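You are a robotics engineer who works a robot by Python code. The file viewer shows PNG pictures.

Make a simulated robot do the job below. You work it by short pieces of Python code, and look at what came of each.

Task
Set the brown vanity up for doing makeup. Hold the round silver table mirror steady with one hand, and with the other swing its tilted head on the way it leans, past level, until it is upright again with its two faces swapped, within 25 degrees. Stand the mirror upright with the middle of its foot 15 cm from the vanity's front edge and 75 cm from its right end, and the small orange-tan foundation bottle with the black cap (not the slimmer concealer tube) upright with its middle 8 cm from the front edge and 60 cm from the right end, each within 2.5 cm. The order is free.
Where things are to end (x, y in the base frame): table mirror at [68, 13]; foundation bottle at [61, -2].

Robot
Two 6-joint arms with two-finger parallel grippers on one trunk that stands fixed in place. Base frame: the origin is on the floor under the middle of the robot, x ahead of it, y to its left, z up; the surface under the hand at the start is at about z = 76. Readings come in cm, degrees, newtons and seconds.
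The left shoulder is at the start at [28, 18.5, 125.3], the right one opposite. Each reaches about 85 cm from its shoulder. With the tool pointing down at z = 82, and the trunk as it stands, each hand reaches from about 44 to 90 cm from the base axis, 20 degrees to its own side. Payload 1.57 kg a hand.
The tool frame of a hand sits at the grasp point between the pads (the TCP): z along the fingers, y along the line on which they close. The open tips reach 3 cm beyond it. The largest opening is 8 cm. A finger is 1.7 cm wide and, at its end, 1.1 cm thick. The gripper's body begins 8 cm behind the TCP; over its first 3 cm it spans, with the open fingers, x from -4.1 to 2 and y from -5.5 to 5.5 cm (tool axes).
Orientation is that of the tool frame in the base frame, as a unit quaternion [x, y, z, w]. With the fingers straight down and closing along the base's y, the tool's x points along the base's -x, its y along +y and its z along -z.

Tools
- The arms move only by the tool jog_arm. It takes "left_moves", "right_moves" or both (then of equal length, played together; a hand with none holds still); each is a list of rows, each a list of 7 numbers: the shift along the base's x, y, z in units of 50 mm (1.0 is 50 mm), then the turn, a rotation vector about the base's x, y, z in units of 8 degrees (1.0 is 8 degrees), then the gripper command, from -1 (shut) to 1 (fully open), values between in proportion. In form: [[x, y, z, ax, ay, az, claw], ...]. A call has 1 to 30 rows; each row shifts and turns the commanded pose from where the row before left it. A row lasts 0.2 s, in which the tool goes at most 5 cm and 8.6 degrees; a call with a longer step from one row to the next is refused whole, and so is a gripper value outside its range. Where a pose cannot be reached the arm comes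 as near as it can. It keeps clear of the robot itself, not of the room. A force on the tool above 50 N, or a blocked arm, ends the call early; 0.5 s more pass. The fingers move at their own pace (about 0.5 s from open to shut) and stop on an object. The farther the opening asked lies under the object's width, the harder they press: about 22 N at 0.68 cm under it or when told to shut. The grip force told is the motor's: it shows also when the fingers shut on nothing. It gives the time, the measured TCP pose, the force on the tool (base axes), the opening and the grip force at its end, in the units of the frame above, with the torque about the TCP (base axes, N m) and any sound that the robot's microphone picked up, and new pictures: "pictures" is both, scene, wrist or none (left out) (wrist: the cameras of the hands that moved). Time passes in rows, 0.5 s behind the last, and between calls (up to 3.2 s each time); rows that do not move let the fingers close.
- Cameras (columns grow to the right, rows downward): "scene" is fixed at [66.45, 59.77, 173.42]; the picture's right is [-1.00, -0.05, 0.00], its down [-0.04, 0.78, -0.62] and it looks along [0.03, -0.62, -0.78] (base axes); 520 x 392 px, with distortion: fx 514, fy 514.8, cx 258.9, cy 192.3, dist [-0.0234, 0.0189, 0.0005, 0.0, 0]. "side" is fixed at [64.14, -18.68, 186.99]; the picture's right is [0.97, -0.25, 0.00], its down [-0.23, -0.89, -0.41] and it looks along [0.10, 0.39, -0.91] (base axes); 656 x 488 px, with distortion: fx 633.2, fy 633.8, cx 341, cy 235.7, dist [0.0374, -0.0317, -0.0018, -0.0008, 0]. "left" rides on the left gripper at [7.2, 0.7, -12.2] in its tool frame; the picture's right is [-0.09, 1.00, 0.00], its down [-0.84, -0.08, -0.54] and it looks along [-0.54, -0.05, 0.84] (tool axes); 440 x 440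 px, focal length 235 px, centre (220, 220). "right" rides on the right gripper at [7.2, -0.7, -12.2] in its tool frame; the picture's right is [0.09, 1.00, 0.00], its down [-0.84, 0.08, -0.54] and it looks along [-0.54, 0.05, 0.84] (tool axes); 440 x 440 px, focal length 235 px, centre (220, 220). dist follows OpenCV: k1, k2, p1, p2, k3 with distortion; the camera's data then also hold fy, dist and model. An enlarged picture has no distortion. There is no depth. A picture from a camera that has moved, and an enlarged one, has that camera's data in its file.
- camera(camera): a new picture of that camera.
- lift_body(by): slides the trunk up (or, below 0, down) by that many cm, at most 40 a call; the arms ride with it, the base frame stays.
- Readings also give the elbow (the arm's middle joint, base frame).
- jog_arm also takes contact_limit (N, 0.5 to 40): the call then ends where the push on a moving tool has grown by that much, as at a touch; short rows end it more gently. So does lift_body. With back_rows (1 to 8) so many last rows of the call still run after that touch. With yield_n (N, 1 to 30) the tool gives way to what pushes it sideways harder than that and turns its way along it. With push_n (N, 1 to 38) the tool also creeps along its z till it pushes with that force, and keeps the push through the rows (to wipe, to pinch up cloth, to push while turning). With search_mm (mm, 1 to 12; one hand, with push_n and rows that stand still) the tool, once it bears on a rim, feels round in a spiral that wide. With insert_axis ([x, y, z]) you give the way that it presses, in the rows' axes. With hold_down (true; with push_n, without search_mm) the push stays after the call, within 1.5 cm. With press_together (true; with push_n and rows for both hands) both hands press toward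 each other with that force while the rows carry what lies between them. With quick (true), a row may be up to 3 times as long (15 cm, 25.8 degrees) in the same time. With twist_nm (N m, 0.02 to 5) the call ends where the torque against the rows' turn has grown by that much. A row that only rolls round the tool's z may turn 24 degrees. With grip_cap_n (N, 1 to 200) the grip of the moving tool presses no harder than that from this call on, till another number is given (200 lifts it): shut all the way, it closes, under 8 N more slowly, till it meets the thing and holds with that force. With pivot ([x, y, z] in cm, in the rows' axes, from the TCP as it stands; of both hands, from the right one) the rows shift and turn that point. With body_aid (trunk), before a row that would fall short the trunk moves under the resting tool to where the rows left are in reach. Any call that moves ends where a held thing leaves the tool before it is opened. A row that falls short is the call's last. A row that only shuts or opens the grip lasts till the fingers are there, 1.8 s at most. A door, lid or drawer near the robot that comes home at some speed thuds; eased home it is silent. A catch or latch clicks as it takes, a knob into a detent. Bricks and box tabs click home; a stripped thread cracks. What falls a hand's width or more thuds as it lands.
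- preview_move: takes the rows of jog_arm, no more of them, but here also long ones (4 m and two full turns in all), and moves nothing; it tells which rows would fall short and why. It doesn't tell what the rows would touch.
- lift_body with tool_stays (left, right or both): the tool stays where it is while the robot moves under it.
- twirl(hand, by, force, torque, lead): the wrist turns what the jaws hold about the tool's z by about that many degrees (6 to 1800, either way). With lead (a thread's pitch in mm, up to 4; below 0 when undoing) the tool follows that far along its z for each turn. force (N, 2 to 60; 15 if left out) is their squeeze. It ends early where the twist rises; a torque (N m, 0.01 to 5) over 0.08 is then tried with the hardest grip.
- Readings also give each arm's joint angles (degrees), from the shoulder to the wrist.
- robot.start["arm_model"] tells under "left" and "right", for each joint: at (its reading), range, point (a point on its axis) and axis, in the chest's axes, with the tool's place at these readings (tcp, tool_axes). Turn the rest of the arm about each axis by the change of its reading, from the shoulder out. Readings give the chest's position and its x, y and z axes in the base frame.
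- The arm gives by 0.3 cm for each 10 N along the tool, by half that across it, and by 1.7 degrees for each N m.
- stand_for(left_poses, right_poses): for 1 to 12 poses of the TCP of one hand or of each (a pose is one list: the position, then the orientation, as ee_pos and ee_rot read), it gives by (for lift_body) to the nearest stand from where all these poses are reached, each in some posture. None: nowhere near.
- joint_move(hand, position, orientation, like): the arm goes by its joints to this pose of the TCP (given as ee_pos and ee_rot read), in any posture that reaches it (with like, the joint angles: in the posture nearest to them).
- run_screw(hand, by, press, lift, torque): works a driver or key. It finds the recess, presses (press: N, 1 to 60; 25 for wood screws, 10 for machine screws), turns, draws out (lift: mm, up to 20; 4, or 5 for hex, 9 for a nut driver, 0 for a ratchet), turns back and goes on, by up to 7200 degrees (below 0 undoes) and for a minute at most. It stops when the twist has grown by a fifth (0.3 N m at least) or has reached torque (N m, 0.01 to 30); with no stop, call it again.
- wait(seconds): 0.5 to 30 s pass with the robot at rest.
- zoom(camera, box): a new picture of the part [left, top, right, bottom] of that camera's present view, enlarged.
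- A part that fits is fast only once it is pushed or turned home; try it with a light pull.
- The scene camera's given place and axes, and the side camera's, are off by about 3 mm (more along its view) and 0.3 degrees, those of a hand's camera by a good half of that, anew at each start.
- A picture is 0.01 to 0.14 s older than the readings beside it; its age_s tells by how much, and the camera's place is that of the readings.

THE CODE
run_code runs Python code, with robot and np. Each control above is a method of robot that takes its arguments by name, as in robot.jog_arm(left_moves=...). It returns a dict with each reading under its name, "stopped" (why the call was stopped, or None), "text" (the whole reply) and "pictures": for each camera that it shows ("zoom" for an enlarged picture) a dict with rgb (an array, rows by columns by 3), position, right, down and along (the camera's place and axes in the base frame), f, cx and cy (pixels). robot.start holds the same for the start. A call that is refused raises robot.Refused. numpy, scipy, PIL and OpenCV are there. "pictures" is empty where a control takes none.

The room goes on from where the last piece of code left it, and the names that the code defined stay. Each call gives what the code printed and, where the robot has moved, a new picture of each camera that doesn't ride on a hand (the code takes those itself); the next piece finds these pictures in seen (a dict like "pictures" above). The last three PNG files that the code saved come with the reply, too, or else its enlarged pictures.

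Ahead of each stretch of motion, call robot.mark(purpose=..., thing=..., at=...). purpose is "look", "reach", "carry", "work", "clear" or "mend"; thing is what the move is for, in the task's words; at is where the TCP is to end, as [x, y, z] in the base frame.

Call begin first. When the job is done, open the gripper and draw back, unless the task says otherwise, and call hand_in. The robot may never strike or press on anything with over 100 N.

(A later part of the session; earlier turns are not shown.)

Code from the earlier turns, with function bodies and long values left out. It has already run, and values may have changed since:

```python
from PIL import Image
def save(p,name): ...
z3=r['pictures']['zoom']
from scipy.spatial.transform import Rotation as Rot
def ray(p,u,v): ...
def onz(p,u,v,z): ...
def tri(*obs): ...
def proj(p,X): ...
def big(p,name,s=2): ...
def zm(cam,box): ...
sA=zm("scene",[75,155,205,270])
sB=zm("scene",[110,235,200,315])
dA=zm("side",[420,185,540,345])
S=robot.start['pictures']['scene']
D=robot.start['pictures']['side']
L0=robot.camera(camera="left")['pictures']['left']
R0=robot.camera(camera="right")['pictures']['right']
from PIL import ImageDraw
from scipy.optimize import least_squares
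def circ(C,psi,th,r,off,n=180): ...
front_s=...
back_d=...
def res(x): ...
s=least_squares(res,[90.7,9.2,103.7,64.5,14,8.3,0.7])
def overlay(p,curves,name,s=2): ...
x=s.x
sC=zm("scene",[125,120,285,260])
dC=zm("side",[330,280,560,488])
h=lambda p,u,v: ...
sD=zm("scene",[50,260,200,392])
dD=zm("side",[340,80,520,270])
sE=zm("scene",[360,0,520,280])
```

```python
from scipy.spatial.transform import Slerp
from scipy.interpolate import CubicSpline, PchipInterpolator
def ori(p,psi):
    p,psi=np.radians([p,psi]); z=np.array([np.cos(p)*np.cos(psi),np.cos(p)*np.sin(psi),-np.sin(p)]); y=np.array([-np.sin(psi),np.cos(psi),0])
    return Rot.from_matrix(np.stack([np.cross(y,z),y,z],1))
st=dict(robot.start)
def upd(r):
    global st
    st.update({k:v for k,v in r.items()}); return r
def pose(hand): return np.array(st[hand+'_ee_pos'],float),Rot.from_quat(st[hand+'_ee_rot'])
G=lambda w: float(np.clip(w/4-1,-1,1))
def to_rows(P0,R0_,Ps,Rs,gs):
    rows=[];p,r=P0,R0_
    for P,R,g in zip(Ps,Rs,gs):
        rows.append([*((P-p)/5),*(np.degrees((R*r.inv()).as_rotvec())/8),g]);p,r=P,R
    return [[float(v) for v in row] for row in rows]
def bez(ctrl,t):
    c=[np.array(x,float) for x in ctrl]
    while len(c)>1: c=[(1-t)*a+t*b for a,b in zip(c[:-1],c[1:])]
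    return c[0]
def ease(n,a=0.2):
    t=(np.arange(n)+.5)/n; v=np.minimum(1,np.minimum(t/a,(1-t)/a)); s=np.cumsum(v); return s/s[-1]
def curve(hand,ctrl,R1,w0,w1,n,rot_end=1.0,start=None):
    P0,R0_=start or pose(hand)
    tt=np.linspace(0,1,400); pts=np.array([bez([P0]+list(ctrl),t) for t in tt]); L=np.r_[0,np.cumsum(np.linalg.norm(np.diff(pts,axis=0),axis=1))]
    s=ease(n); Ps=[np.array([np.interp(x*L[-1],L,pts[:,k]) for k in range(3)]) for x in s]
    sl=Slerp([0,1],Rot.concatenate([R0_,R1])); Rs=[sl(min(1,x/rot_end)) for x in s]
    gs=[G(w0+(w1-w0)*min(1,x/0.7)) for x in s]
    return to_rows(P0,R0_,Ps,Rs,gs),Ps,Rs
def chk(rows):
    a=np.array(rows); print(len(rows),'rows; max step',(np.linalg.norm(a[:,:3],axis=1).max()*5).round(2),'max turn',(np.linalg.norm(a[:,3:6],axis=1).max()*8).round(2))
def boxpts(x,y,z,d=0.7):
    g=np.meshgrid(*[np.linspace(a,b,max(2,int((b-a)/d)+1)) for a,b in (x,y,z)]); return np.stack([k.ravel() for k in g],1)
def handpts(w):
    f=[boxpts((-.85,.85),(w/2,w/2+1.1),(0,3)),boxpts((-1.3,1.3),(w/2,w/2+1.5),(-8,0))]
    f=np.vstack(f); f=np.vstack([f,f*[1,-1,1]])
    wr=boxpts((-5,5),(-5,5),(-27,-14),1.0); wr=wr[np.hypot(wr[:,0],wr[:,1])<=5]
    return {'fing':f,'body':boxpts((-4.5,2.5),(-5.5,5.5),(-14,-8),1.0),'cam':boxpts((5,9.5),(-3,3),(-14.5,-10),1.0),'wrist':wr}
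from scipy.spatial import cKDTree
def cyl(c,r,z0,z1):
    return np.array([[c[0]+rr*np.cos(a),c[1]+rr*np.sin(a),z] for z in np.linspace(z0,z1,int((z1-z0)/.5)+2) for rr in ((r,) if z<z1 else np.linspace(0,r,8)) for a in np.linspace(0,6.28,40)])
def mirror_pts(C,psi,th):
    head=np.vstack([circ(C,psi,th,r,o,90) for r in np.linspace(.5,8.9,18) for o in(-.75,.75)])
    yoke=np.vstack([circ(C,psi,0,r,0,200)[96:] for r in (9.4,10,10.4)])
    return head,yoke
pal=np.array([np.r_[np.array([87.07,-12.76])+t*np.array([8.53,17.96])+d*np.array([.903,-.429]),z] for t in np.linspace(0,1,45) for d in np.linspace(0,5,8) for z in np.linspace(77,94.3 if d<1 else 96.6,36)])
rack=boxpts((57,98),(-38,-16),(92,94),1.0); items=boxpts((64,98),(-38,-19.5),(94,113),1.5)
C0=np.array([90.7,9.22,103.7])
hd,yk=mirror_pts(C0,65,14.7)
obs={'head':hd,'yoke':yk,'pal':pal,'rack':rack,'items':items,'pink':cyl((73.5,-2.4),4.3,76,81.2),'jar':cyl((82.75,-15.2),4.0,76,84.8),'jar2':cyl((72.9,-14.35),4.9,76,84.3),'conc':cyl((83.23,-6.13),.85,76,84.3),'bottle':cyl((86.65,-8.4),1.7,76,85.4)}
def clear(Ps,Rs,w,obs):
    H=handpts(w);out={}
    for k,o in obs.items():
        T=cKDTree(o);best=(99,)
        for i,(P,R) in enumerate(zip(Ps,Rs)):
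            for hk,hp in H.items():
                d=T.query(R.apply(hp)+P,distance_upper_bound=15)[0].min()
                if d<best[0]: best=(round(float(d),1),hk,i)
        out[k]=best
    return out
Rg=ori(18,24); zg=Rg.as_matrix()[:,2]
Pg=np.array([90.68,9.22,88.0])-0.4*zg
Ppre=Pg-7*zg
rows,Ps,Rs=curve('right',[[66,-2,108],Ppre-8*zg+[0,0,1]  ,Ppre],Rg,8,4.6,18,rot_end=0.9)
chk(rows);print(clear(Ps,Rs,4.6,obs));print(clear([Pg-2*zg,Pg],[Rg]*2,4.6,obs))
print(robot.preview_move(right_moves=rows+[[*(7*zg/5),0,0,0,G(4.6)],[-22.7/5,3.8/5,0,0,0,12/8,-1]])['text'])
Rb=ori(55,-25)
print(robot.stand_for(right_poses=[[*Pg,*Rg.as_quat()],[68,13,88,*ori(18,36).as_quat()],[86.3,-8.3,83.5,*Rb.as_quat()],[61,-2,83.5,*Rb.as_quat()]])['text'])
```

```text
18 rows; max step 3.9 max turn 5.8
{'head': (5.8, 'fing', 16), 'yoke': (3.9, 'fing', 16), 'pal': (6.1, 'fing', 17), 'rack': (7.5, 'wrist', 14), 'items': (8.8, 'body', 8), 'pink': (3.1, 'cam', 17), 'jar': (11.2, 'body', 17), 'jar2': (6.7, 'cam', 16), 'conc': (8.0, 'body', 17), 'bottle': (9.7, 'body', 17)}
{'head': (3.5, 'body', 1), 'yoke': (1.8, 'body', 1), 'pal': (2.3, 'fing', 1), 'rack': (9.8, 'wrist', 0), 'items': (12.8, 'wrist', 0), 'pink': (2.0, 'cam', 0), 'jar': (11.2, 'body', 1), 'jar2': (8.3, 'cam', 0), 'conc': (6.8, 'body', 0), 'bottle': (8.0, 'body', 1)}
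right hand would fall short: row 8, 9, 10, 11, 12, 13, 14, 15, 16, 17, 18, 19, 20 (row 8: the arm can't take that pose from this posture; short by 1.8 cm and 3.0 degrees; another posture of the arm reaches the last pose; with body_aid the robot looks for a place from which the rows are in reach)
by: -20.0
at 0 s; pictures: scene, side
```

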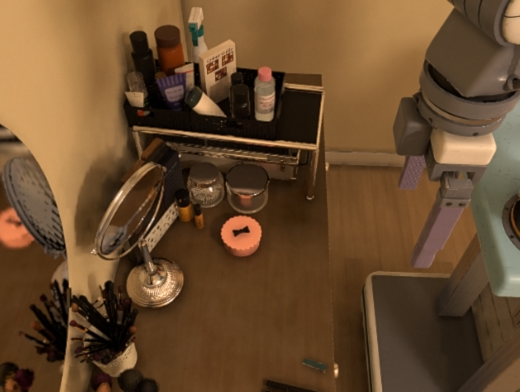

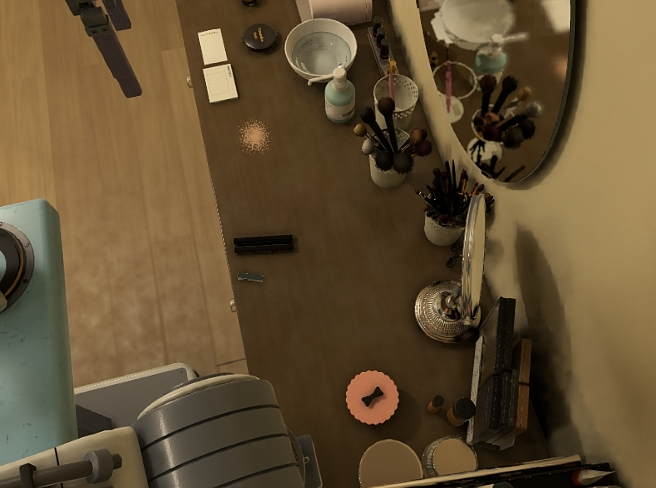

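```python
AM=robot.start['arm_model']
def fk(hand,q,cz,full=False):
    m=AM[hand];R=np.eye(3);t=np.zeros(3);pts=[]
    for i in range(7):
        p=np.array(m['point'][i]);pts.append(R@p+t)
        if i==2: continue
        ax=np.array(m['axis'][i]);ax=ax/np.linalg.norm(ax)
        Ri=Rot.from_rotvec(ax*np.radians(q[i]-m['at'][i])).as_matrix()
        t=t+R@(p-Ri@p);R=R@Ri
    ch=np.array([28.03,0.06,cz])
    P=R@np.array(m['tcp'])+t+ch; RR=Rot.from_matrix(R@np.array(m['tool_axes']).T)
    return (P,RR,np.array(pts)+ch) if full else (P,RR)
idx=[0,1,3,4,5,6]
def ik(hand,P,R,cz,q0):
    rg=np.array(AM[hand]['range'])[idx]
    def f(x):
        q=np.zeros(7);q[idx]=x;p,r=fk(hand,q,cz)
        return np.r_[p-P,np.degrees((r*R.inv()).as_rotvec())*.3]
    s=least_squares(f,np.clip(np.array(q0,float)[idx],rg[:,0]+.01,rg[:,1]-.01),bounds=(rg[:,0],rg[:,1]),max_nfev=60)
    q=np.zeros(7);q[idx]=s.x;return q,float(np.linalg.norm(s.fun))
np.set_printoptions(precision=2,suppress=True,linewidth=160)
for cz in (125.25,115,105,100,95):
    print('cz',cz)
    for nm,hand,P,R in [('grasp','right',Pg,Rg),('place','right',np.array([68,13,88.]),ori(18,36)),('bottle','right',np.array([86.3,-8.3,83.5]),ori(55,-25)),('bplace','right',np.array([61,-2,83.5]),ori(55,10)),
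        ('sw0','left',np.array([68,13,114.]),ori(90,-15)),('sw90','left',np.array([60,15,107.]),ori(70,-15)),('sw180','left',np.array([65,14,99.]),ori(55,-15))]:
        for s6 in (40,-40):
            q,e=ik(hand,P,R,cz,[-20 if hand=='right' else 0,50,0,90,0,s6,0]); print(' ',nm,q.round(0),round(e,2),'elbow',fk(hand,q,cz,True)[2][3].round(0))
```

```text
cz 125.25
  grasp [-24.  91.   0.  67.  -0. -51.   0.] 0.0 elbow [ 58.  -5. 121.]
  grasp [-24.  91.   0.  67.  -0. -51.   0.] 0.0 elbow [ 58.  -5. 121.]
  place [-40.  86.   0. 108.   4. -86.   1.] 0.0 elbow [ 53.   3. 124.]
  place [-40.  86.   0. 108.   4. -86.   1.] 0.0 elbow [ 53.   3. 124.]
  bottle [-19.  82.   0.  72. -91.  23. 129.] 0.0 elbow [ 59.  -8. 126.]
  bottle [-19.  82.   0.  72.  88. -23. -50.] 0.0 elbow [ 59.  -8. 126.]
  bplace [-35.  75.   0. 127.  17. -56.  11.] 0.0 elbow [ 55.   0. 130.]
  bplace [-35.  75.   0. 127.  17. -56.  11.] 0.0 elbow [ 55.   0. 130.]
  sw0 [ -8.  24.   0. 109.   0.  47.  -7.] 0.0 elbow [ 45.  16. 154.]
  sw0 [ -8.  24.   0. 109.   0.  47.  -7.] 0.0 elbow [ 45.  16. 154.]
  sw90 [  -4.   18.    0.  147.  140.    6. -151.] 0.0 elbow [ 42.  18. 155.]
  sw90 [  -4.   18.    0.  147.  140.    6. -151.] 0.0 elbow [ 42.  18. 155.]
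  sw180 [ -3.  43.   0. 145. -10. -43.  -2.] 0.0 elbow [ 53.  17. 147.]
  sw180 [ -3.  43.   0. 145. -10. -43.  -2.] 0.0 elbow [ 53.  17. 147.]
cz 115
  grasp [-24.  74.   0.  84.  -0. -50.   0.] 0.0 elbow [ 58.  -5. 121.]
  grasp [-24.  74.   0.  84.  -0. -50.   0.] 0.0 elbow [ 58.  -5. 121.]
  place [-40.  68.   0. 124.   4. -83.   1.] 0.0 elbow [ 52.   2. 124.]
  place [-40.  68.   0. 124.   4. -83.   1.] 0.0 elbow [ 52.   2. 124.]
  bottle [-19.  66.   0.  84. -82.  23. 120.] 0.0 elbow [ 58.  -8. 125.]
  bottle [-19.  66.   0.  84.  97. -23. -60.] 0.0 elbow [ 58.  -8. 125.]
  bplace [-35.  55.   0. 140.  19. -49.   8.] 0.0 elbow [ 52.  -2. 131.]
  bplace [-35.  55.   0. 140.  19. -49.   8.] 0.0 elbow [ 52.  -2. 131.]
  sw0 [-8. 16.  0. 99. -0. 65. -7.] 0.0 elbow [ 40.  17. 146.]
  sw0 [-8. 16.  0. 99. -0. 65. -7.] 0.0 elbow [ 40.  17. 146.]
  sw90 [ -4.  -1.   0. 140.  11.  21. -21.] 0.0 elbow [ 31.  18. 148.]
  sw90 [ -4.  -1.   0. 140.  11.  21. -21.] 0.0 elbow [ 31.  18. 148.]
  sw180 [ -3.  19.   0. 147. -19. -22.   8.] 0.0 elbow [ 42.  18. 145.]
  sw180 [ -3.  19.   0. 147. -19. -22.   8.] 0.0 elbow [ 42.  18. 145.]
cz 105
  grasp [-24.  59.   0.  93.  -0. -44.   0.] 0.0 elbow [ 55.  -6. 119.]
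  grasp [-24.  59.   0.  93.  -0. -44.   0.] 0.0 elbow [ 55.  -6. 119.]
  place [-40.  48.   0. 134.   4. -74.   0.] 0.0 elbow [ 49.  -1. 124.]
  place [-40.  48.   0. 134.   4. -74.   0.] 0.0 elbow [ 49.  -1. 124.]
  bottle [-19.  52.   0.  89. -64.  26. 100.] 0.0 elbow [ 55. -10. 122.]
  bottle [-19.  52.   0.  89. 116. -26. -80.] 0.0 elbow [ 55. -10. 122.]
  bplace [-35.  32.   0. 146.  26. -34.  -1.] 0.0 elbow [ 45.  -7. 131.]
  bplace [-35.  32.   0. 146.  26. -34.  -1.] 0.0 elbow [ 45.  -7. 131.]
  sw0 [-8. 13.  0. 83. -0. 84. -7.] 0.0 elbow [ 39.  17. 136.]
  sw0 [-8. 13.  0. 83. -0. 84. -7.] 0.0 elbow [ 39.  17. 136.]
  sw90 [ -4. -12.   0. 128.   6.  44. -15.] 0.0 elbow [ 25.  19. 138.]
  sw90 [ -4. -12.   0. 128.   6.  44. -15.] 0.0 elbow [ 25.  19. 138.]
  sw180 [ -3.  -0.   0. 141.  57.   8. -67.] 0.0 elbow [ 31.  18. 138.]
  sw180 [ -3.  -0.   0. 141.  57.   8. -67.] 0.0 elbow [ 31.  18. 138.]
cz 100
  grasp [-24.  52.   0.  96.  -0. -39.   0.] 0.0 elbow [ 54.  -7. 118.]
  grasp [-24.  52.   0.  96.  -0. -39.   0.] 0.0 elbow [ 54.  -7. 118.]
  place [-40.  38.   0. 136.   4. -66.  -0.] 0.0 elbow [ 46.  -4. 124.]
  place [-40.  38.   0. 136.   4. -66.  -0.] 0.0 elbow [ 46.  -4. 124.]
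  bottle [-19.  46.   0.  89. -55.  29.  89.] 0.0 elbow [ 53. -10. 120.]
  bottle [-19.  46.   0.  89. 125. -29. -91.] 0.0 elbow [ 53. -10. 120.]
  bplace [-35.  20.   0. 147.  37. -24. -13.] 0.0 elbow [ 40. -10. 130.]
  bplace [-35.  20.   0. 147.  37. -24. -13.] 0.0 elbow [ 40. -10. 130.]
  sw0 [-8. 14.  0. 72. -0. 94. -7.] 0.0 elbow [ 39.  17. 131.]
  sw0 [-8. 14.  0. 72. -0. 94. -7.] 0.0 elbow [ 39.  17. 131.]
  sw90 [ -4. -14.   0. 120.   5.  54. -13.] 0.0 elbow [ 24.  19. 133.]
  sw90 [ -4. -14.   0. 120.   5.  54. -13.] 0.0 elbow [ 24.  19. 133.]
  sw180 [ -3.  -7.   0. 136.  23.  18. -32.] 0.0 elbow [ 28.  19. 133.]
  sw180 [ -3.  -7.   0. 136.  23.  18. -32.] 0.0 elbow [ 28.  19. 133.]
cz 95
  grasp [-24.  45.   0.  96.  -0. -34.   0.] 0.0 elbow [ 52.  -8. 116.]
  grasp [-24.  45.   0.  96.  -0. -34.   0.] 0.0 elbow [ 52.  -8. 116.]
  place [-40.  28.   0. 137.   4. -57.  -1.] 0.0 elbow [ 42.  -6. 122.]
  place [-40.  28.   0. 137.   4. -57.  -1.] 0.0 elbow [ 42.  -6. 122.]
  bottle [-19.  41.   0.  88. -46.  33.  79.] 0.0 elbow [ 51. -11. 117.]
  bottle [ -19.   41.    0.   88.  134.  -33. -101.] 0.0 elbow [ 51. -11. 117.]
  bplace [ -35.   10.    0.  145. -117.   16.  138.] 0.0 elbow [ 35. -13. 127.]
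  bplace [ -35.   10.    0.  145. -117.   16.  138.] 0.0 elbow [ 35. -13. 127.]
  sw0 [ -8.  17.   0.  57.  -0. 105.  -7.] 0.0 elbow [ 41.  17. 125.]
  sw0 [ -8.  17.   0.  57.  -0. 105.  -7.] 0.0 elbow [ 41.  17. 125.]
  sw90 [ -4. -14.   0. 111.   4.  64. -13.] 0.0 elbow [ 23.  19. 128.]
  sw90 [ -4. -14.   0. 111.   4.  64. -13.] 0.0 elbow [ 23.  19. 128.]
  sw180 [ -3. -11.   0. 129.  15.  28. -23.] 0.0 elbow [ 25.  19. 128.]
  sw180 [ -3. -11.   0. 129.  15.  28. -23.] 0.0 elbow [ 25.  19. 128.]
at 0 s; pictures: none, as the robot has not moved
```

```python
Z=np.array([0,0,1.])
def frame(psi):
    a=np.array([np.cos(np.radians(psi)),np.sin(np.radians(psi)),0]); return a,np.array([-a[1],a[0],0])
tipc=np.array([[sx*.85,sy*1.1,3.0] for sx in(-1,1) for sy in(-1,1)])
def swing_pose(C,psi,th,beta,r=7.0,gap=0.0,p0=102,p1=42):
    a,f=frame(psi); t=np.radians(th); u=f*np.sin(t)+Z*np.cos(t); m=-f*np.cos(t)+Z*np.sin(t)
    p=np.radians(p0+(p1-p0)*np.clip((th-15)/165,0,1.1)); b=np.radians(beta)
    z=-(np.cos(b)*(np.cos(p)*f+np.sin(p)*Z)+np.sin(b)*a); x=np.sin(p)*f-np.cos(p)*Z
    R=Rot.from_matrix(np.stack([x,np.cross(z,x),z],1))
    c=R.apply(tipc); mid=R.apply([0,0,3.0]); drop=mid@m-(c@m).min()
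    return np.array(C)+r*u+(0.7+gap+drop)*m-mid,R
C1=np.array([68,13,103.7])
for cz in (125.25,115,110,105):
  for beta in (30,40):
    q=np.array(st['left_joint angles']);print('cz',cz,'beta',beta)
    for th in (15,45,75,105,135,160,180):
        P,R=swing_pose(C1,77,th,beta);q,e=ik('left',P,R,cz,q);J=fk('left',q,cz,True)[2];print('  ',th,P.round(1),q.round(0),round(e,2),'elb',J[3].round(0),'wr',J[5].round(0))
```

```text
cz 125.25 beta 30
   15 [ 68.7  14.4 113.4] [  7.  38.   0.  92.  25.  73. -30.] 0.0 elb [ 51.  21. 149.] wr [ 75.  24. 133.]
   45 [ 64.7  15.3 112.4] [ 11.  29.   0. 112.  32.  58. -45.] 0.0 elb [ 47.  22. 152.] wr [ 68.  26. 132.]
   75 [ 61.7  16.  109.6] [ 15.  26.   0. 126.  46.  45. -70.] 0.0 elb [ 45.  23. 153.] wr [ 61.  28. 129.]
   105 [ 60.5  16.3 105.6] [  20.   31.    0.  136.   72.   38. -106.] 0.0 elb [ 47.  25. 151.] wr [ 56.  29. 124.]
   135 [ 61.2  16.1 102. ] [  23.   41.    0.  139.   96.   42. -141.] 0.0 elb [ 50.  28. 148.] wr [ 54.  29. 119.]
   160 [62.9 15.7 99.6] [  24.   50.    0.  137.  108.   51. -159.] 0.0 elb [ 53.  30. 144.] wr [ 53.  30. 114.]
   180 [64.8 15.3 98.4] [  23.   56.    0.  134.  112.   58. -167.] 0.0 elb [ 55.  30. 141.] wr [ 53.  29. 111.]
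cz 125.25 beta 40
   15 [ 68.8  14.8 113.2] [ 11.  42.   0.  91.  32.  78. -36.] 0.0 elb [ 52.  23. 147.] wr [ 76.  28. 130.]
   45 [ 64.9  15.7 112.2] [ 15.  34.   0. 108.  38.  66. -53.] 0.0 elb [ 49.  24. 150.] wr [ 68.  30. 129.]
   75 [ 61.9  16.4 109.4] [ 20.  32.   0. 122.  48.  55. -75.] 0.0 elb [ 47.  26. 151.] wr [ 62.  31. 126.]
   105 [ 60.7  16.7 105.5] [  24.   38.    0.  129.   64.   49. -104.] 0.0 elb [ 49.  28. 149.] wr [ 58.  32. 122.]
   135 [ 61.3  16.5 101.8] [  27.   46.    0.  131.   80.   50. -130.] 0.0 elb [ 51.  30. 145.] wr [ 56.  33. 117.]
   160 [63.1 16.1 99.5] [  27.   54.    0.  129.   89.   54. -147.] 0.0 elb [ 53.  32. 142.] wr [ 55.  33. 113.]
   180 [65.  15.7 98.2] [  27.   59.    0.  126.   94.   59. -155.] 0.0 elb [ 55.  32. 139.] wr [ 56.  33. 110.]
cz 115 beta 30
   15 [ 68.7  14.4 113.4] [  7.  30.   0.  85.  24.  87. -23.] 0.0 elb [ 47.  21. 142.] wr [ 75.  24. 133.]
   45 [ 64.7  15.3 112.4] [ 11.  19.   0. 104.  28.  73. -36.] 0.0 elb [ 42.  21. 145.] wr [ 68.  26. 132.]
   75 [ 61.7  16.  109.6] [ 15.  13.   0. 121.  36.  59. -54.] 0.0 elb [ 38.  21. 146.] wr [ 61.  28. 129.]
   105 [ 60.5  16.3 105.6] [ 20.  13.   0. 133.  52.  48. -79.] 0.0 elb [ 38.  22. 146.] wr [ 56.  29. 124.]
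   135 [ 61.2  16.1 102. ] [  23.   20.    0.  140.   75.   44. -111.] 0.0 elb [ 41.  24. 145.] wr [ 54.  29. 119.]
   160 [62.9 15.7 99.6] [  24.   28.    0.  142.   92.   48. -136.] 0.0 elb [ 45.  26. 142.] wr [ 53.  30. 114.]
   180 [64.8 15.3 98.4] [  23.   34.    0.  141.  102.   53. -150.] 0.0 elb [ 48.  27. 140.] wr [ 53.  29. 111.]
cz 115 beta 40
   15 [ 68.8  14.8 113.2] [ 11.  33.   0.  84.  31.  91. -28.] 0.0 elb [ 49.  23. 140.] wr [ 76.  28. 130.]
   45 [ 64.9  15.7 112.2] [ 15.  23.   0. 103.  35.  79. -43.] 0.0 elb [ 44.  23. 144.] wr [ 68.  30. 129.]
   75 [ 61.9  16.4 109.4] [ 20.  19.   0. 118.  41.  68. -61.] 0.0 elb [ 41.  23. 145.] wr [ 62.  31. 126.]
   105 [ 60.7  16.7 105.5] [ 24.  20.   0. 128.  52.  59. -84.] 0.0 elb [ 41.  25. 145.] wr [ 58.  32. 122.]
   135 [ 61.3  16.5 101.8] [  27.   27.    0.  134.   67.   55. -110.] 0.0 elb [ 44.  27. 143.] wr [ 56.  33. 117.]
   160 [63.1 16.1 99.5] [  27.   34.    0.  134.   79.   56. -129.] 0.0 elb [ 47.  28. 140.] wr [ 55.  33. 113.]
   180 [65.  15.7 98.2] [  27.   39.    0.  133.   87.   59. -141.] 0.0 elb [ 49.  29. 138.] wr [ 56.  33. 110.]
cz 110 beta 30
   15 [ 68.7  14.4 113.4] [  7.  28.   0.  78.  24.  95. -19.] 0.0 elb [ 46.  21. 137.] wr [ 75.  24. 133.]
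   45 [ 64.7  15.3 112.4] [ 11.  16.   0.  99.  27.  81. -32.] 0.0 elb [ 40.  21. 141.] wr [ 68.  26. 132.]
   75 [ 61.7  16.  109.6] [ 15.   8.   0. 116.  34.  67. -47.] 0.0 elb [ 36.  21. 142.] wr [ 61.  28. 129.]
   105 [ 60.5  16.3 105.6] [ 20.   7.   0. 129.  46.  55. -69.] 0.0 elb [ 35.  21. 142.] wr [ 56.  29. 124.]
   135 [ 61.2  16.1 102. ] [ 23.  11.   0. 138.  65.  48. -97.] 0.0 elb [ 37.  22. 142.] wr [ 54.  29. 119.]
   160 [62.9 15.7 99.6] [  24.   18.    0.  141.   83.   48. -121.] 0.0 elb [ 40.  24. 140.] wr [ 53.  30. 114.]
   180 [64.8 15.3 98.4] [  23.   24.    0.  141.   94.   52. -137.] 0.0 elb [ 43.  25. 139.] wr [ 53.  29. 111.]
cz 110 beta 40
   15 [ 68.8  14.8 113.2] [ 11.  31.   0.  79.  32.  98. -23.] 0.0 elb [ 47.  22. 136.] wr [ 76.  28. 130.]
   45 [ 64.9  15.7 112.2] [ 15.  20.   0.  98.  34.  86. -38.] 0.0 elb [ 42.  22. 140.] wr [ 68.  30. 129.]
   75 [ 61.9  16.4 109.4] [ 20.  13.   0. 114.  39.  75. -55.] 0.0 elb [ 38.  22. 141.] wr [ 62.  31. 126.]
   105 [ 60.7  16.7 105.5] [ 24.  13.   0. 125.  48.  65. -76.] 0.0 elb [ 38.  23. 141.] wr [ 58.  32. 122.]
   135 [ 61.3  16.5 101.8] [ 27.  18.   0. 132.  61.  59. -99.] 0.0 elb [ 40.  25. 140.] wr [ 56.  33. 117.]
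   160 [63.1 16.1 99.5] [  27.   25.    0.  134.   73.   58. -118.] 0.0 elb [ 43.  26. 138.] wr [ 55.  33. 113.]
   180 [65.  15.7 98.2] [  27.   30.    0.  134.   82.   60. -131.] 0.0 elb [ 45.  27. 137.] wr [ 56.  33. 110.]
cz 105 beta 30
   15 [ 68.7  14.4 113.4] [  7.  27.   0.  70.  25. 103. -15.] 0.0 elb [ 46.  21. 133.] wr [ 75.  24. 133.]
   45 [ 64.7  15.3 112.4] [ 11.  14.   0.  91.  27.  89. -27.] 0.0 elb [ 39.  21. 136.] wr [ 68.  26. 132.]
   75 [ 61.7  16.  109.6] [ 15.   5.   0. 110.  32.  75. -42.] 0.0 elb [ 34.  20. 137.] wr [ 61.  28. 129.]
   105 [ 60.5  16.3 105.6] [ 20.   1.   0. 124.  41.  63. -61.] 0.0 elb [ 32.  20. 138.] wr [ 56.  29. 124.]
   135 [ 61.2  16.1 102. ] [ 23.   4.   0. 134.  57.  54. -84.] 0.0 elb [ 33.  21. 138.] wr [ 54.  29. 119.]
   160 [62.9 15.7 99.6] [  24.    9.    0.  138.   73.   51. -106.] 0.0 elb [ 36.  22. 137.] wr [ 53.  30. 114.]
   180 [64.8 15.3 98.4] [  23.   14.    0.  140.   86.   52. -123.] 0.0 elb [ 38.  23. 136.] wr [ 53.  29. 111.]
cz 105 beta 40
   15 [ 68.8  14.8 113.2] [ 11.  29.   0.  71.  33. 105. -19.] 0.0 elb [ 47.  22. 132.] wr [ 76.  28. 130.]
   45 [ 64.9  15.7 112.2] [ 15.  17.   0.  91.  34.  93. -33.] 0.0 elb [ 41.  22. 135.] wr [ 68.  30. 129.]
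   75 [ 61.9  16.4 109.4] [ 20.  10.   0. 108.  38.  82. -49.] 0.0 elb [ 37.  22. 137.] wr [ 62.  31. 126.]
   105 [ 60.7  16.7 105.5] [ 24.   8.   0. 121.  45.  72. -68.] 0.0 elb [ 35.  22. 137.] wr [ 58.  32. 122.]
   135 [ 61.3  16.5 101.8] [ 27.  11.   0. 129.  56.  64. -89.] 0.0 elb [ 37.  23. 137.] wr [ 56.  33. 117.]
   160 [63.1 16.1 99.5] [  27.   16.    0.  132.   68.   62. -107.] 0.0 elb [ 39.  24. 136.] wr [ 55.  33. 113.]
   180 [65.  15.7 98.2] [  27.   21.    0.  133.   77.   62. -120.] 0.0 elb [ 42.  25. 134.] wr [ 56.  33. 110.]
at 0 s; pictures: none, as the robot has not moved
```

```python
for nm,P,R in [('grasp',Pg,Rg),('place',[68,13,88],ori(18,36)),('bottle',[86.3,-8.3,83.5],ori(55,-25)),('bpl',[61,-2,83.5],ori(55,-25)),('bpl',[61,-2,83.5],ori(55,0)),('bottle',[86.3,-8.3,83.5],ori(45,-15)),('bpl',[61,-2,83.5],ori(45,0))]:
    print(nm,robot.stand_for(right_poses=[[*map(float,P),*R.as_quat()]])['text'])
SH=np.array([28.02,-18.44])
def planar_path(ctrl,n,p1,w1):
    P0,R0_=pose('right')
    _,Ps,_=curve('right',ctrl,Rg,8,w1,n)
    s=ease(n);Rs=[]
    for P,x in zip(Ps,s):
        hdg=np.degrees(np.arctan2(*(P[:2]-SH)[::-1])); k=min(1,x/0.92)
        Rs.append(ori(90+(p1-90)*k,hdg)*Rot.from_rotvec([0,0,np.radians(5.9*(1-k))]))
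    gs=[G(8+(w1-8)*min(1,x/.7)) for x in s]
    return to_rows(P0,R0_,Ps,Rs,gs),Ps,Rs
Rg=ori(18,23.8); zg=Rg.as_matrix()[:,2]; Pg=np.array([90.68,9.22,88.0])-0.4*zg; Ppre=Pg-7*zg
rows,Ps,Rs=planar_path([[66,-2,108],Ppre-8*zg+[0,0,1],Ppre],18,18,4.6)
chk(rows);print(clear(Ps,Rs,4.6,obs))
q=np.array(st['right_joint angles'])
for P,R in zip(Ps,Rs):
    q,e=ik('right',P,R,125.25,q);print(P,q.round(0),round(e,2))
print(robot.preview_move(right_moves=rows+[[*(7*zg/5),0,0,0,G(4.6)],[-22.7/5,3.8/5,0,0,0,12/8,-1]])['text'])
```

```text
grasp by: -20.0
place by: 0.0
bottle by: -20.0
bpl by: 0.0
bpl by: 0.0
bottle by: -10.0
bpl by: 0.0
18 rows; max step 3.9 max turn 6.03
{'head': (5.8, 'fing', 16), 'yoke': (3.9, 'fing', 16), 'pal': (6.2, 'fing', 17), 'rack': (7.7, 'wrist', 15), 'items': (8.5, 'body', 8), 'pink': (3.1, 'cam', 17), 'jar': (11.2, 'body', 17), 'jar2': (6.8, 'cam', 16), 'conc': (8.0, 'body', 17), 'bottle': (9.8, 'body', 17)}
[ 59.09 -15.05 133.98] [ -6.  -3.   0. 104.   0.  79.   6.] 0.0
[ 59.47 -14.35 132.57] [ -7.  -4.   0. 107.   0.  74.   6.] 0.0
[ 60.15 -13.18 130.22] [ -9.  -4.   0. 112.   0.  65.   5.] 0.0
[ 61.17 -11.57 126.94] [-12.  -4.   0. 119.   0.  52.   5.] 0.0
[ 62.31  -9.94 123.59] [-14.  -2.   0. 126.   0.  39.   4.] 0.0
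[ 63.54  -8.33 120.25] [-16.   1.   0. 131.   0.  25.   4.] 0.0
[ 64.87  -6.76 116.94] [-18.   6.   0. 135.   0.  10.   4.] 0.0
[ 66.32  -5.22 113.66] [-19.  14.   0. 138.  -0.  -6.   3.] 0.0
[ 67.88  -3.71 110.42] [-20.  22.   0. 139.  -0. -21.   3.] 0.0
[ 69.57  -2.23 107.24] [-21.  32.   0. 138.  -0. -35.   2.] 0.0
[ 71.41  -0.79 104.11] [-22.  42.   0. 135.  -0. -47.   2.] 0.0
[ 73.4    0.62 101.07] [-23.  51.   0. 130.  -0. -57.   1.] 0.0
[75.57  2.   98.13] [-23.  60.   0. 123.  -0. -64.   1.] 0.0
[77.94  3.35 95.35] [-24.  69.   0. 114.  -0. -69.   0.] 0.0
[80.5   4.66 92.88] [-24.  77.   0. 104.  -0. -72.   0.] 0.0
[82.5   5.6  91.32] [-24.  81.   0.  96.  -0. -69.   0.] 0.0
[83.79  6.18 90.52] [-24.  82.   0.  92.  -0. -66.   0.] 0.0
[84.24  6.38 90.29] [-24.  83.   0.  90.  -0. -65.   0.] 0.0
every row is in reach
at 0 s; pictures: scene, side
```

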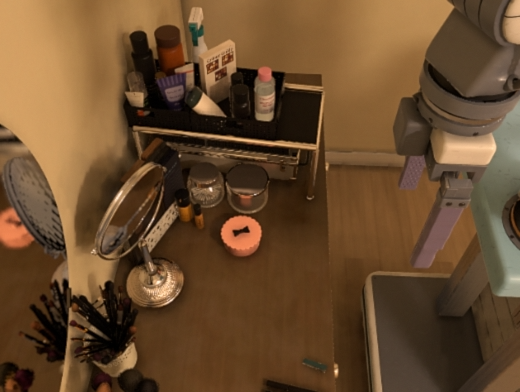

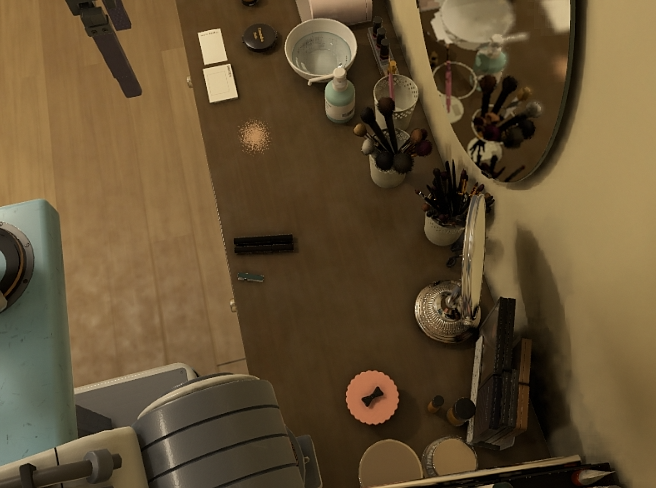

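```python
robot.mark(purpose="reach",thing="table mirror",at=[round(float(v),1) for v in Pg])
r=upd(robot.jog_arm(right_moves=rows,pictures="wrist"));print(r['text'])
W=r['pictures']['right']
overlay(W,[(np.array([[90.68,9.22,83.4],[90.68,9.22,92.8]]),'lime'),(np.array([[86.65,-8.39,85.34]]),'red')],'a.png')
```

```text
t: 4.1
left_ee_pos: [52.8, 30.5, 135.22]
left_ee_rot: [0.0, 1.0, 0.0, -0.001]
left_force: [-0.1, 1.4, 0.3]
left_wrist_torque: [0.02, 0.0, -0.02]
left_grip_width: 8.01
left_finger_force: 0.1
left_joint angles: [26.1, -9.4, 0.0, 107.3, 0.0, 82.1, -26.1]
left_elbow: [26.28, 17.8, 158.16]
right_ee_pos: [84.1, 6.58, 90.29]
right_ee_rot: [-0.167, 0.792, 0.118, 0.574]
right_force: [0.4, 0.4, -0.2]
right_wrist_torque: [-0.04, 0.01, -0.01]
right_grip_width: 4.61
right_finger_force: 0.0
right_joint angles: [-24.2, 82.9, 0.0, 90.2, 0.7, -65.0, -0.3]
right_elbow: [58.15, -5.04, 125.46]
right joints allow a turn about the tool's z of: [170.0, -170.0]
trunk travel left (down, up): [-84.8, 14.2]
chest position: [28.03, 0.07, 125.25]
chest axes: [[1.0, 0.0, -0.0001], [0.0, 1.0, 0.0], [0.0001, 0.0, 1.0]]
at 4 s; pictures: scene, side, a.png
```

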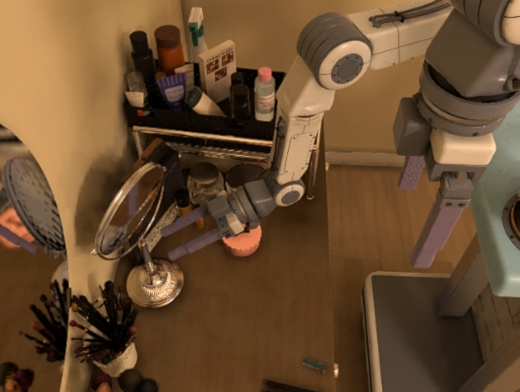

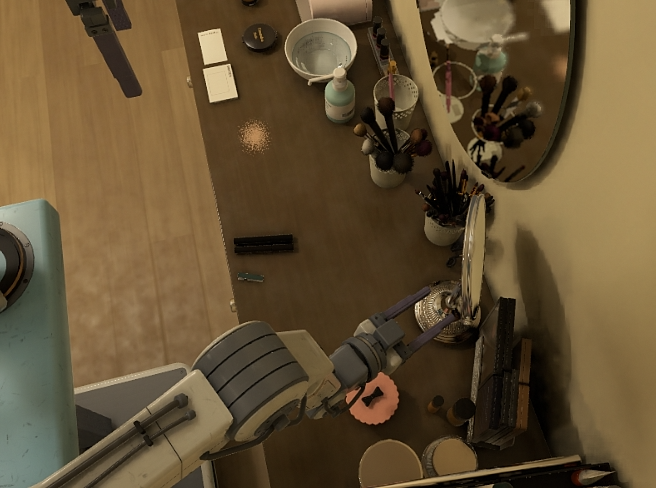

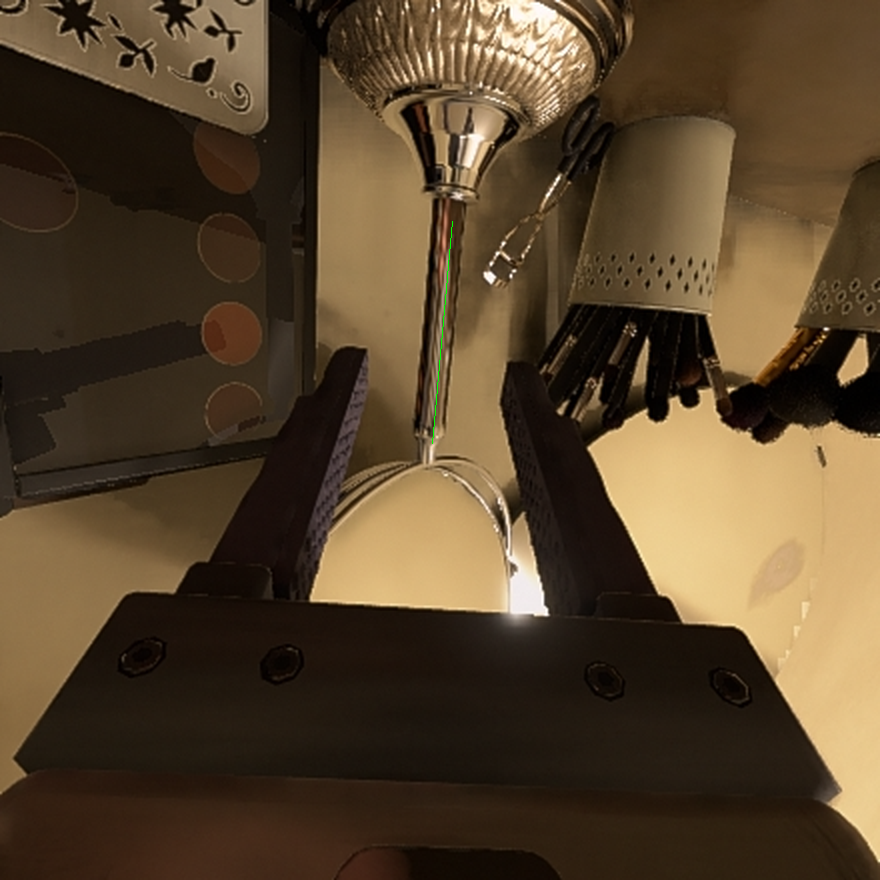

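```python
def brief(r,hands=('right',)):
    print('t',r['t'],'stopped',r['stopped'])
    for h_ in hands: print(h_,*[(k,r[h_+'_'+k]) for k in('ee_pos','ee_rot','force','wrist_torque','grip_width','finger_force','joint angles')])
    for l in r['text'].split('\n'):
        if not l.startswith(('left_','right_','chest','trunk','t:')): print('  ',l)
stem=np.array([90.75,9.07,88.0]); Pg=stem-0.4*zg
rows,Ps,Rs=curve('right',[Pg],Rg,4.6,4.6,5)
rows+=[[0,0,0,0,0,0,G(2.2)],[0,0,0,0,0,0,-1],[0,0,0,0,0,0,-1],[0,0,0,0,0,0,-1]]
print(robot.preview_move(right_moves=rows)['text'])
r=upd(robot.jog_arm(right_moves=rows,pictures="wrist"));brief(r)
W=r['pictures']['right'];big(W,'a.png')
big(zm('scene',[75,150,275,320]),'b.png')
```

```text
every row is in reach
t 6.8 stopped None
right ('ee_pos', [90.44, 8.8, 88.04]) ('ee_rot', [-0.169, 0.79, 0.124, 0.575]) ('force', [-0.3, 1.8, -0.1]) ('wrist_torque', [-0.04, -0.03, -0.06]) ('grip_width', 1.39) ('finger_force', 22.5) ('joint angles', [-23.4, 91.6, 0.0, 66.9, -1.0, -50.6, 0.5])
   right joints allow a turn about the tool's z of: [170.0, -170.0]
at 7 s; pictures: scene, side, a.png, b.png
```

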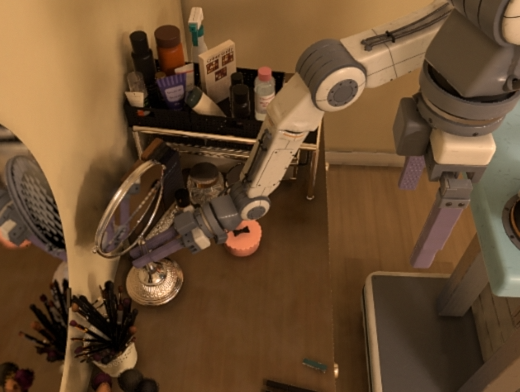

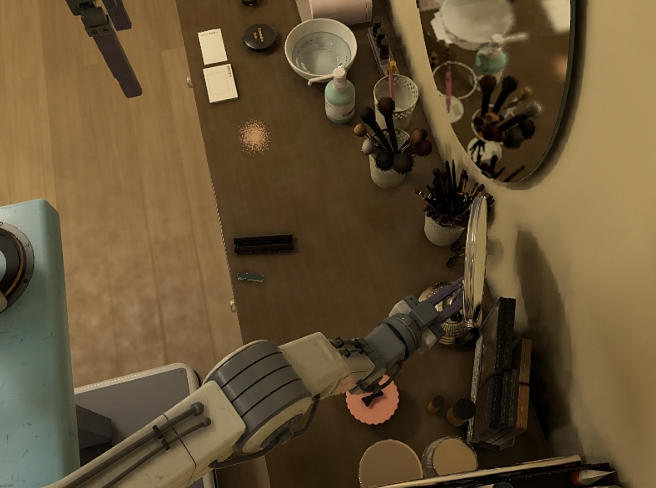

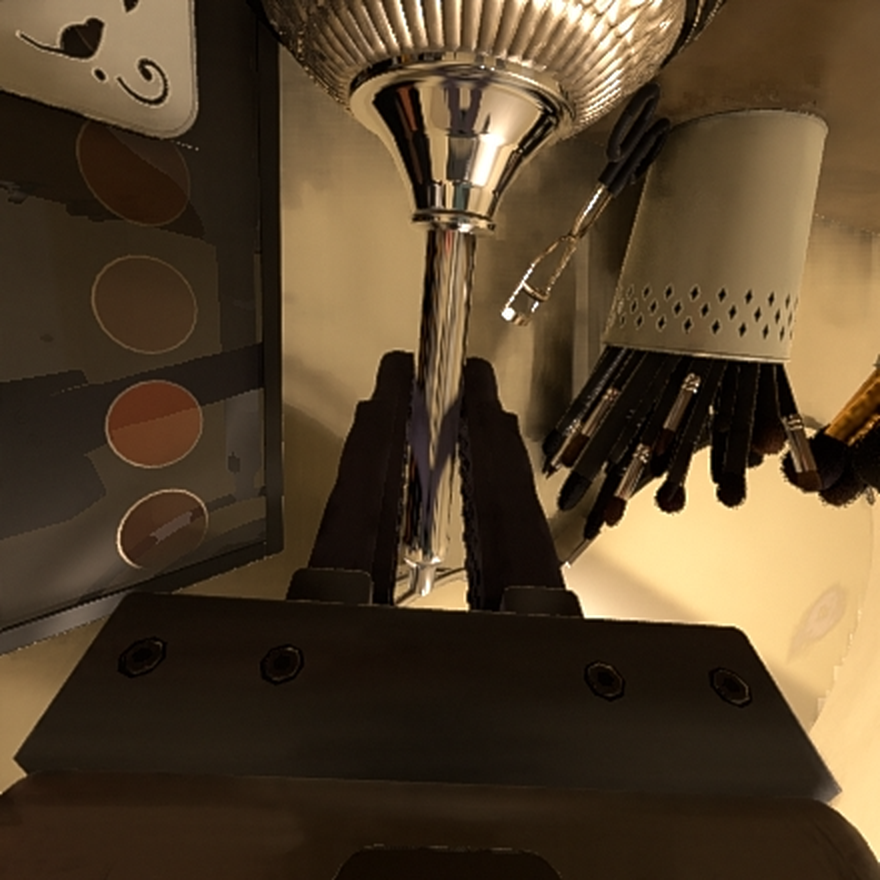

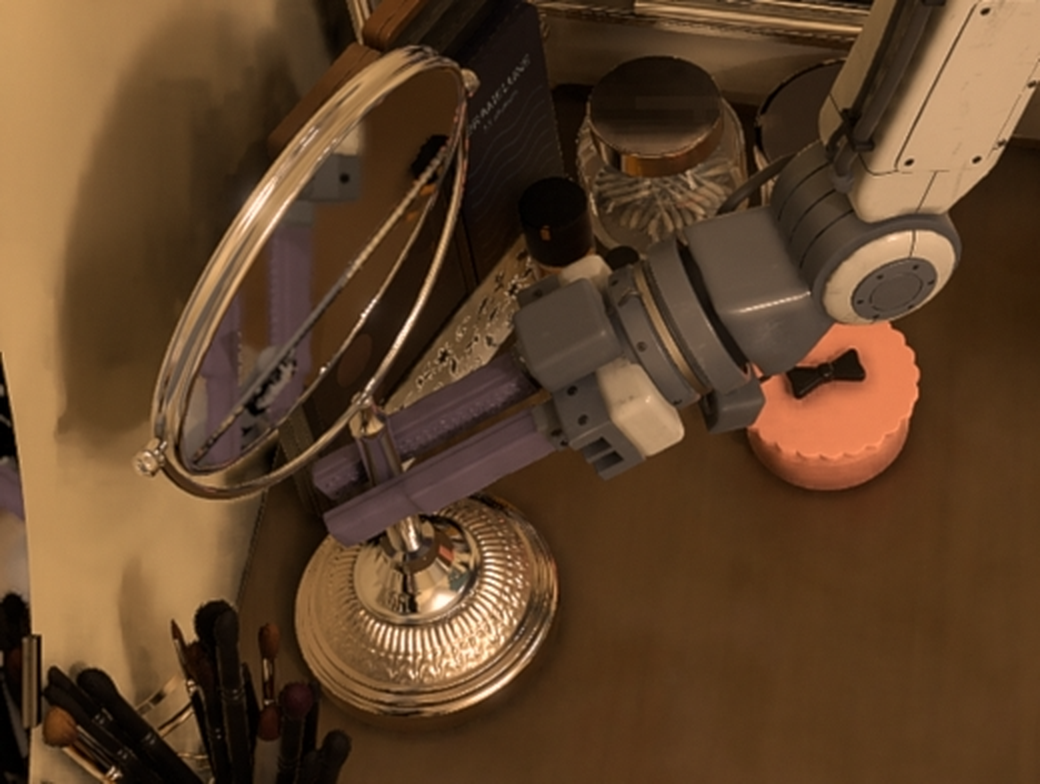

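```python
Pgm,Rgm=pose('right')
Rp=ori(18,35.8); zp=Rp.as_matrix()[:,2]
Pp=np.array([68.2,13,87.92])-0.4*zp
robot.mark(purpose="carry",thing="table mirror",at=[round(float(v),1) for v in Pp])
rows,Ps,Rs=curve('right',[Pgm+[0,0,3.5],Pgm+[-5,1.5,3.2],Pp+[5,0,3],Pp+[0,0,3],Pp+[0,0,0.9]],Rp,0,0,16)
chk(rows);print(np.array(Ps));o2={k:v for k,v in obs.items() if k not in('head','yoke')};print(clear(Ps,Rs,1.4,o2))
t=robot.preview_move(right_moves=rows)['text'];print(t)
if 'every row' in t:
    r=upd(robot.jog_arm(right_moves=rows,pictures="wrist"));brief(r)
    W2=r['pictures']['right'];big(W2,'a.png')
```

```text
16 rows; max step 1.94 max turn 0.9
[[90.42  8.8  88.34]
 [90.13  8.89 89.19]
 [88.96  9.19 90.08]
 [87.14  9.63 90.59]
 [85.26 10.05 90.84]
 [83.36 10.45 90.96]
 [81.46 10.83 91.02]
 [79.55 11.19 91.03]
 [77.64 11.53 91.  ]
 [75.72 11.85 90.94]
 [73.8  12.14 90.83]
 [71.88 12.4  90.66]
 [69.98 12.62 90.37]
 [68.55 12.75 89.89]
 [67.94 12.78 89.24]
 [67.89 12.78 88.94]]
{'pal': (3.6, 'fing', 0), 'rack': (10.0, 'wrist', 0), 'items': (13.1, 'wrist', 1), 'pink': (2.2, 'cam', 0), 'jar': (11.0, 'body', 0), 'jar2': (9.0, 'cam', 1), 'conc': (6.7, 'body', 0), 'bottle': (7.8, 'body', 0)}
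every row is in reach
t 10.6 stopped None
right ('ee_pos', [68.33, 12.82, 89.89]) ('ee_rot', [-0.241, 0.762, 0.181, 0.573]) ('force', [5.7, -2.4, 15.4]) ('wrist_torque', [0.17, -0.29, -0.13]) ('grip_width', 1.45) ('finger_force', 22.3) ('joint angles', [-40.0, 83.8, 0.0, 109.9, 4.8, -87.5, 1.2])
   right joints allow a turn about the tool's z of: [170.0, -170.0]
at 11 s; pictures: scene, side, a.png
```

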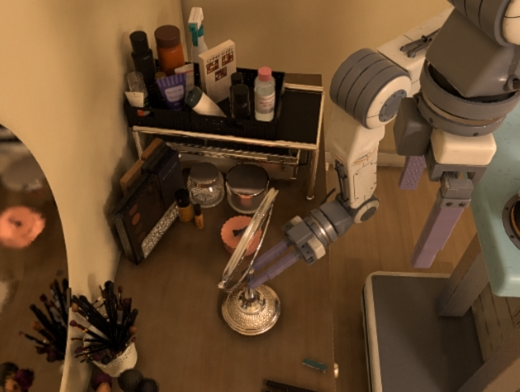

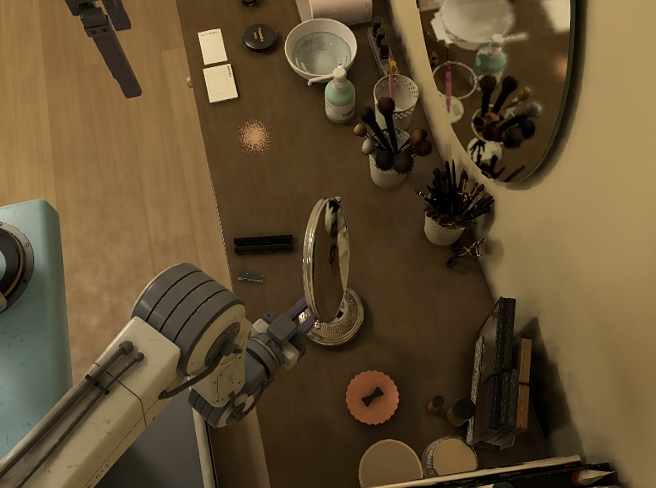

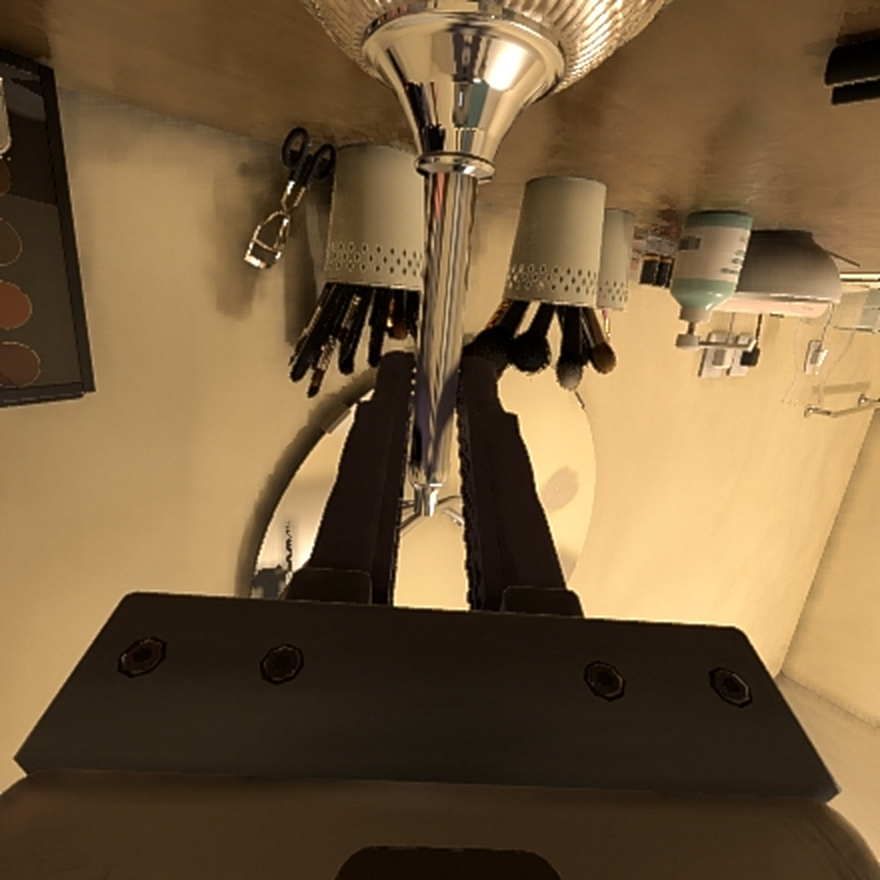

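```python
sA=zm('scene',[190,180,330,345]);big(sA,'a.png')
dA=zm('side',[270,185,390,355]);big(dA,'b.png')
sB=zm('scene',[210,265,295,345]);big(sB,'c.png')
```

```text
at 11 s; pictures: a.png, b.png, c.png
```

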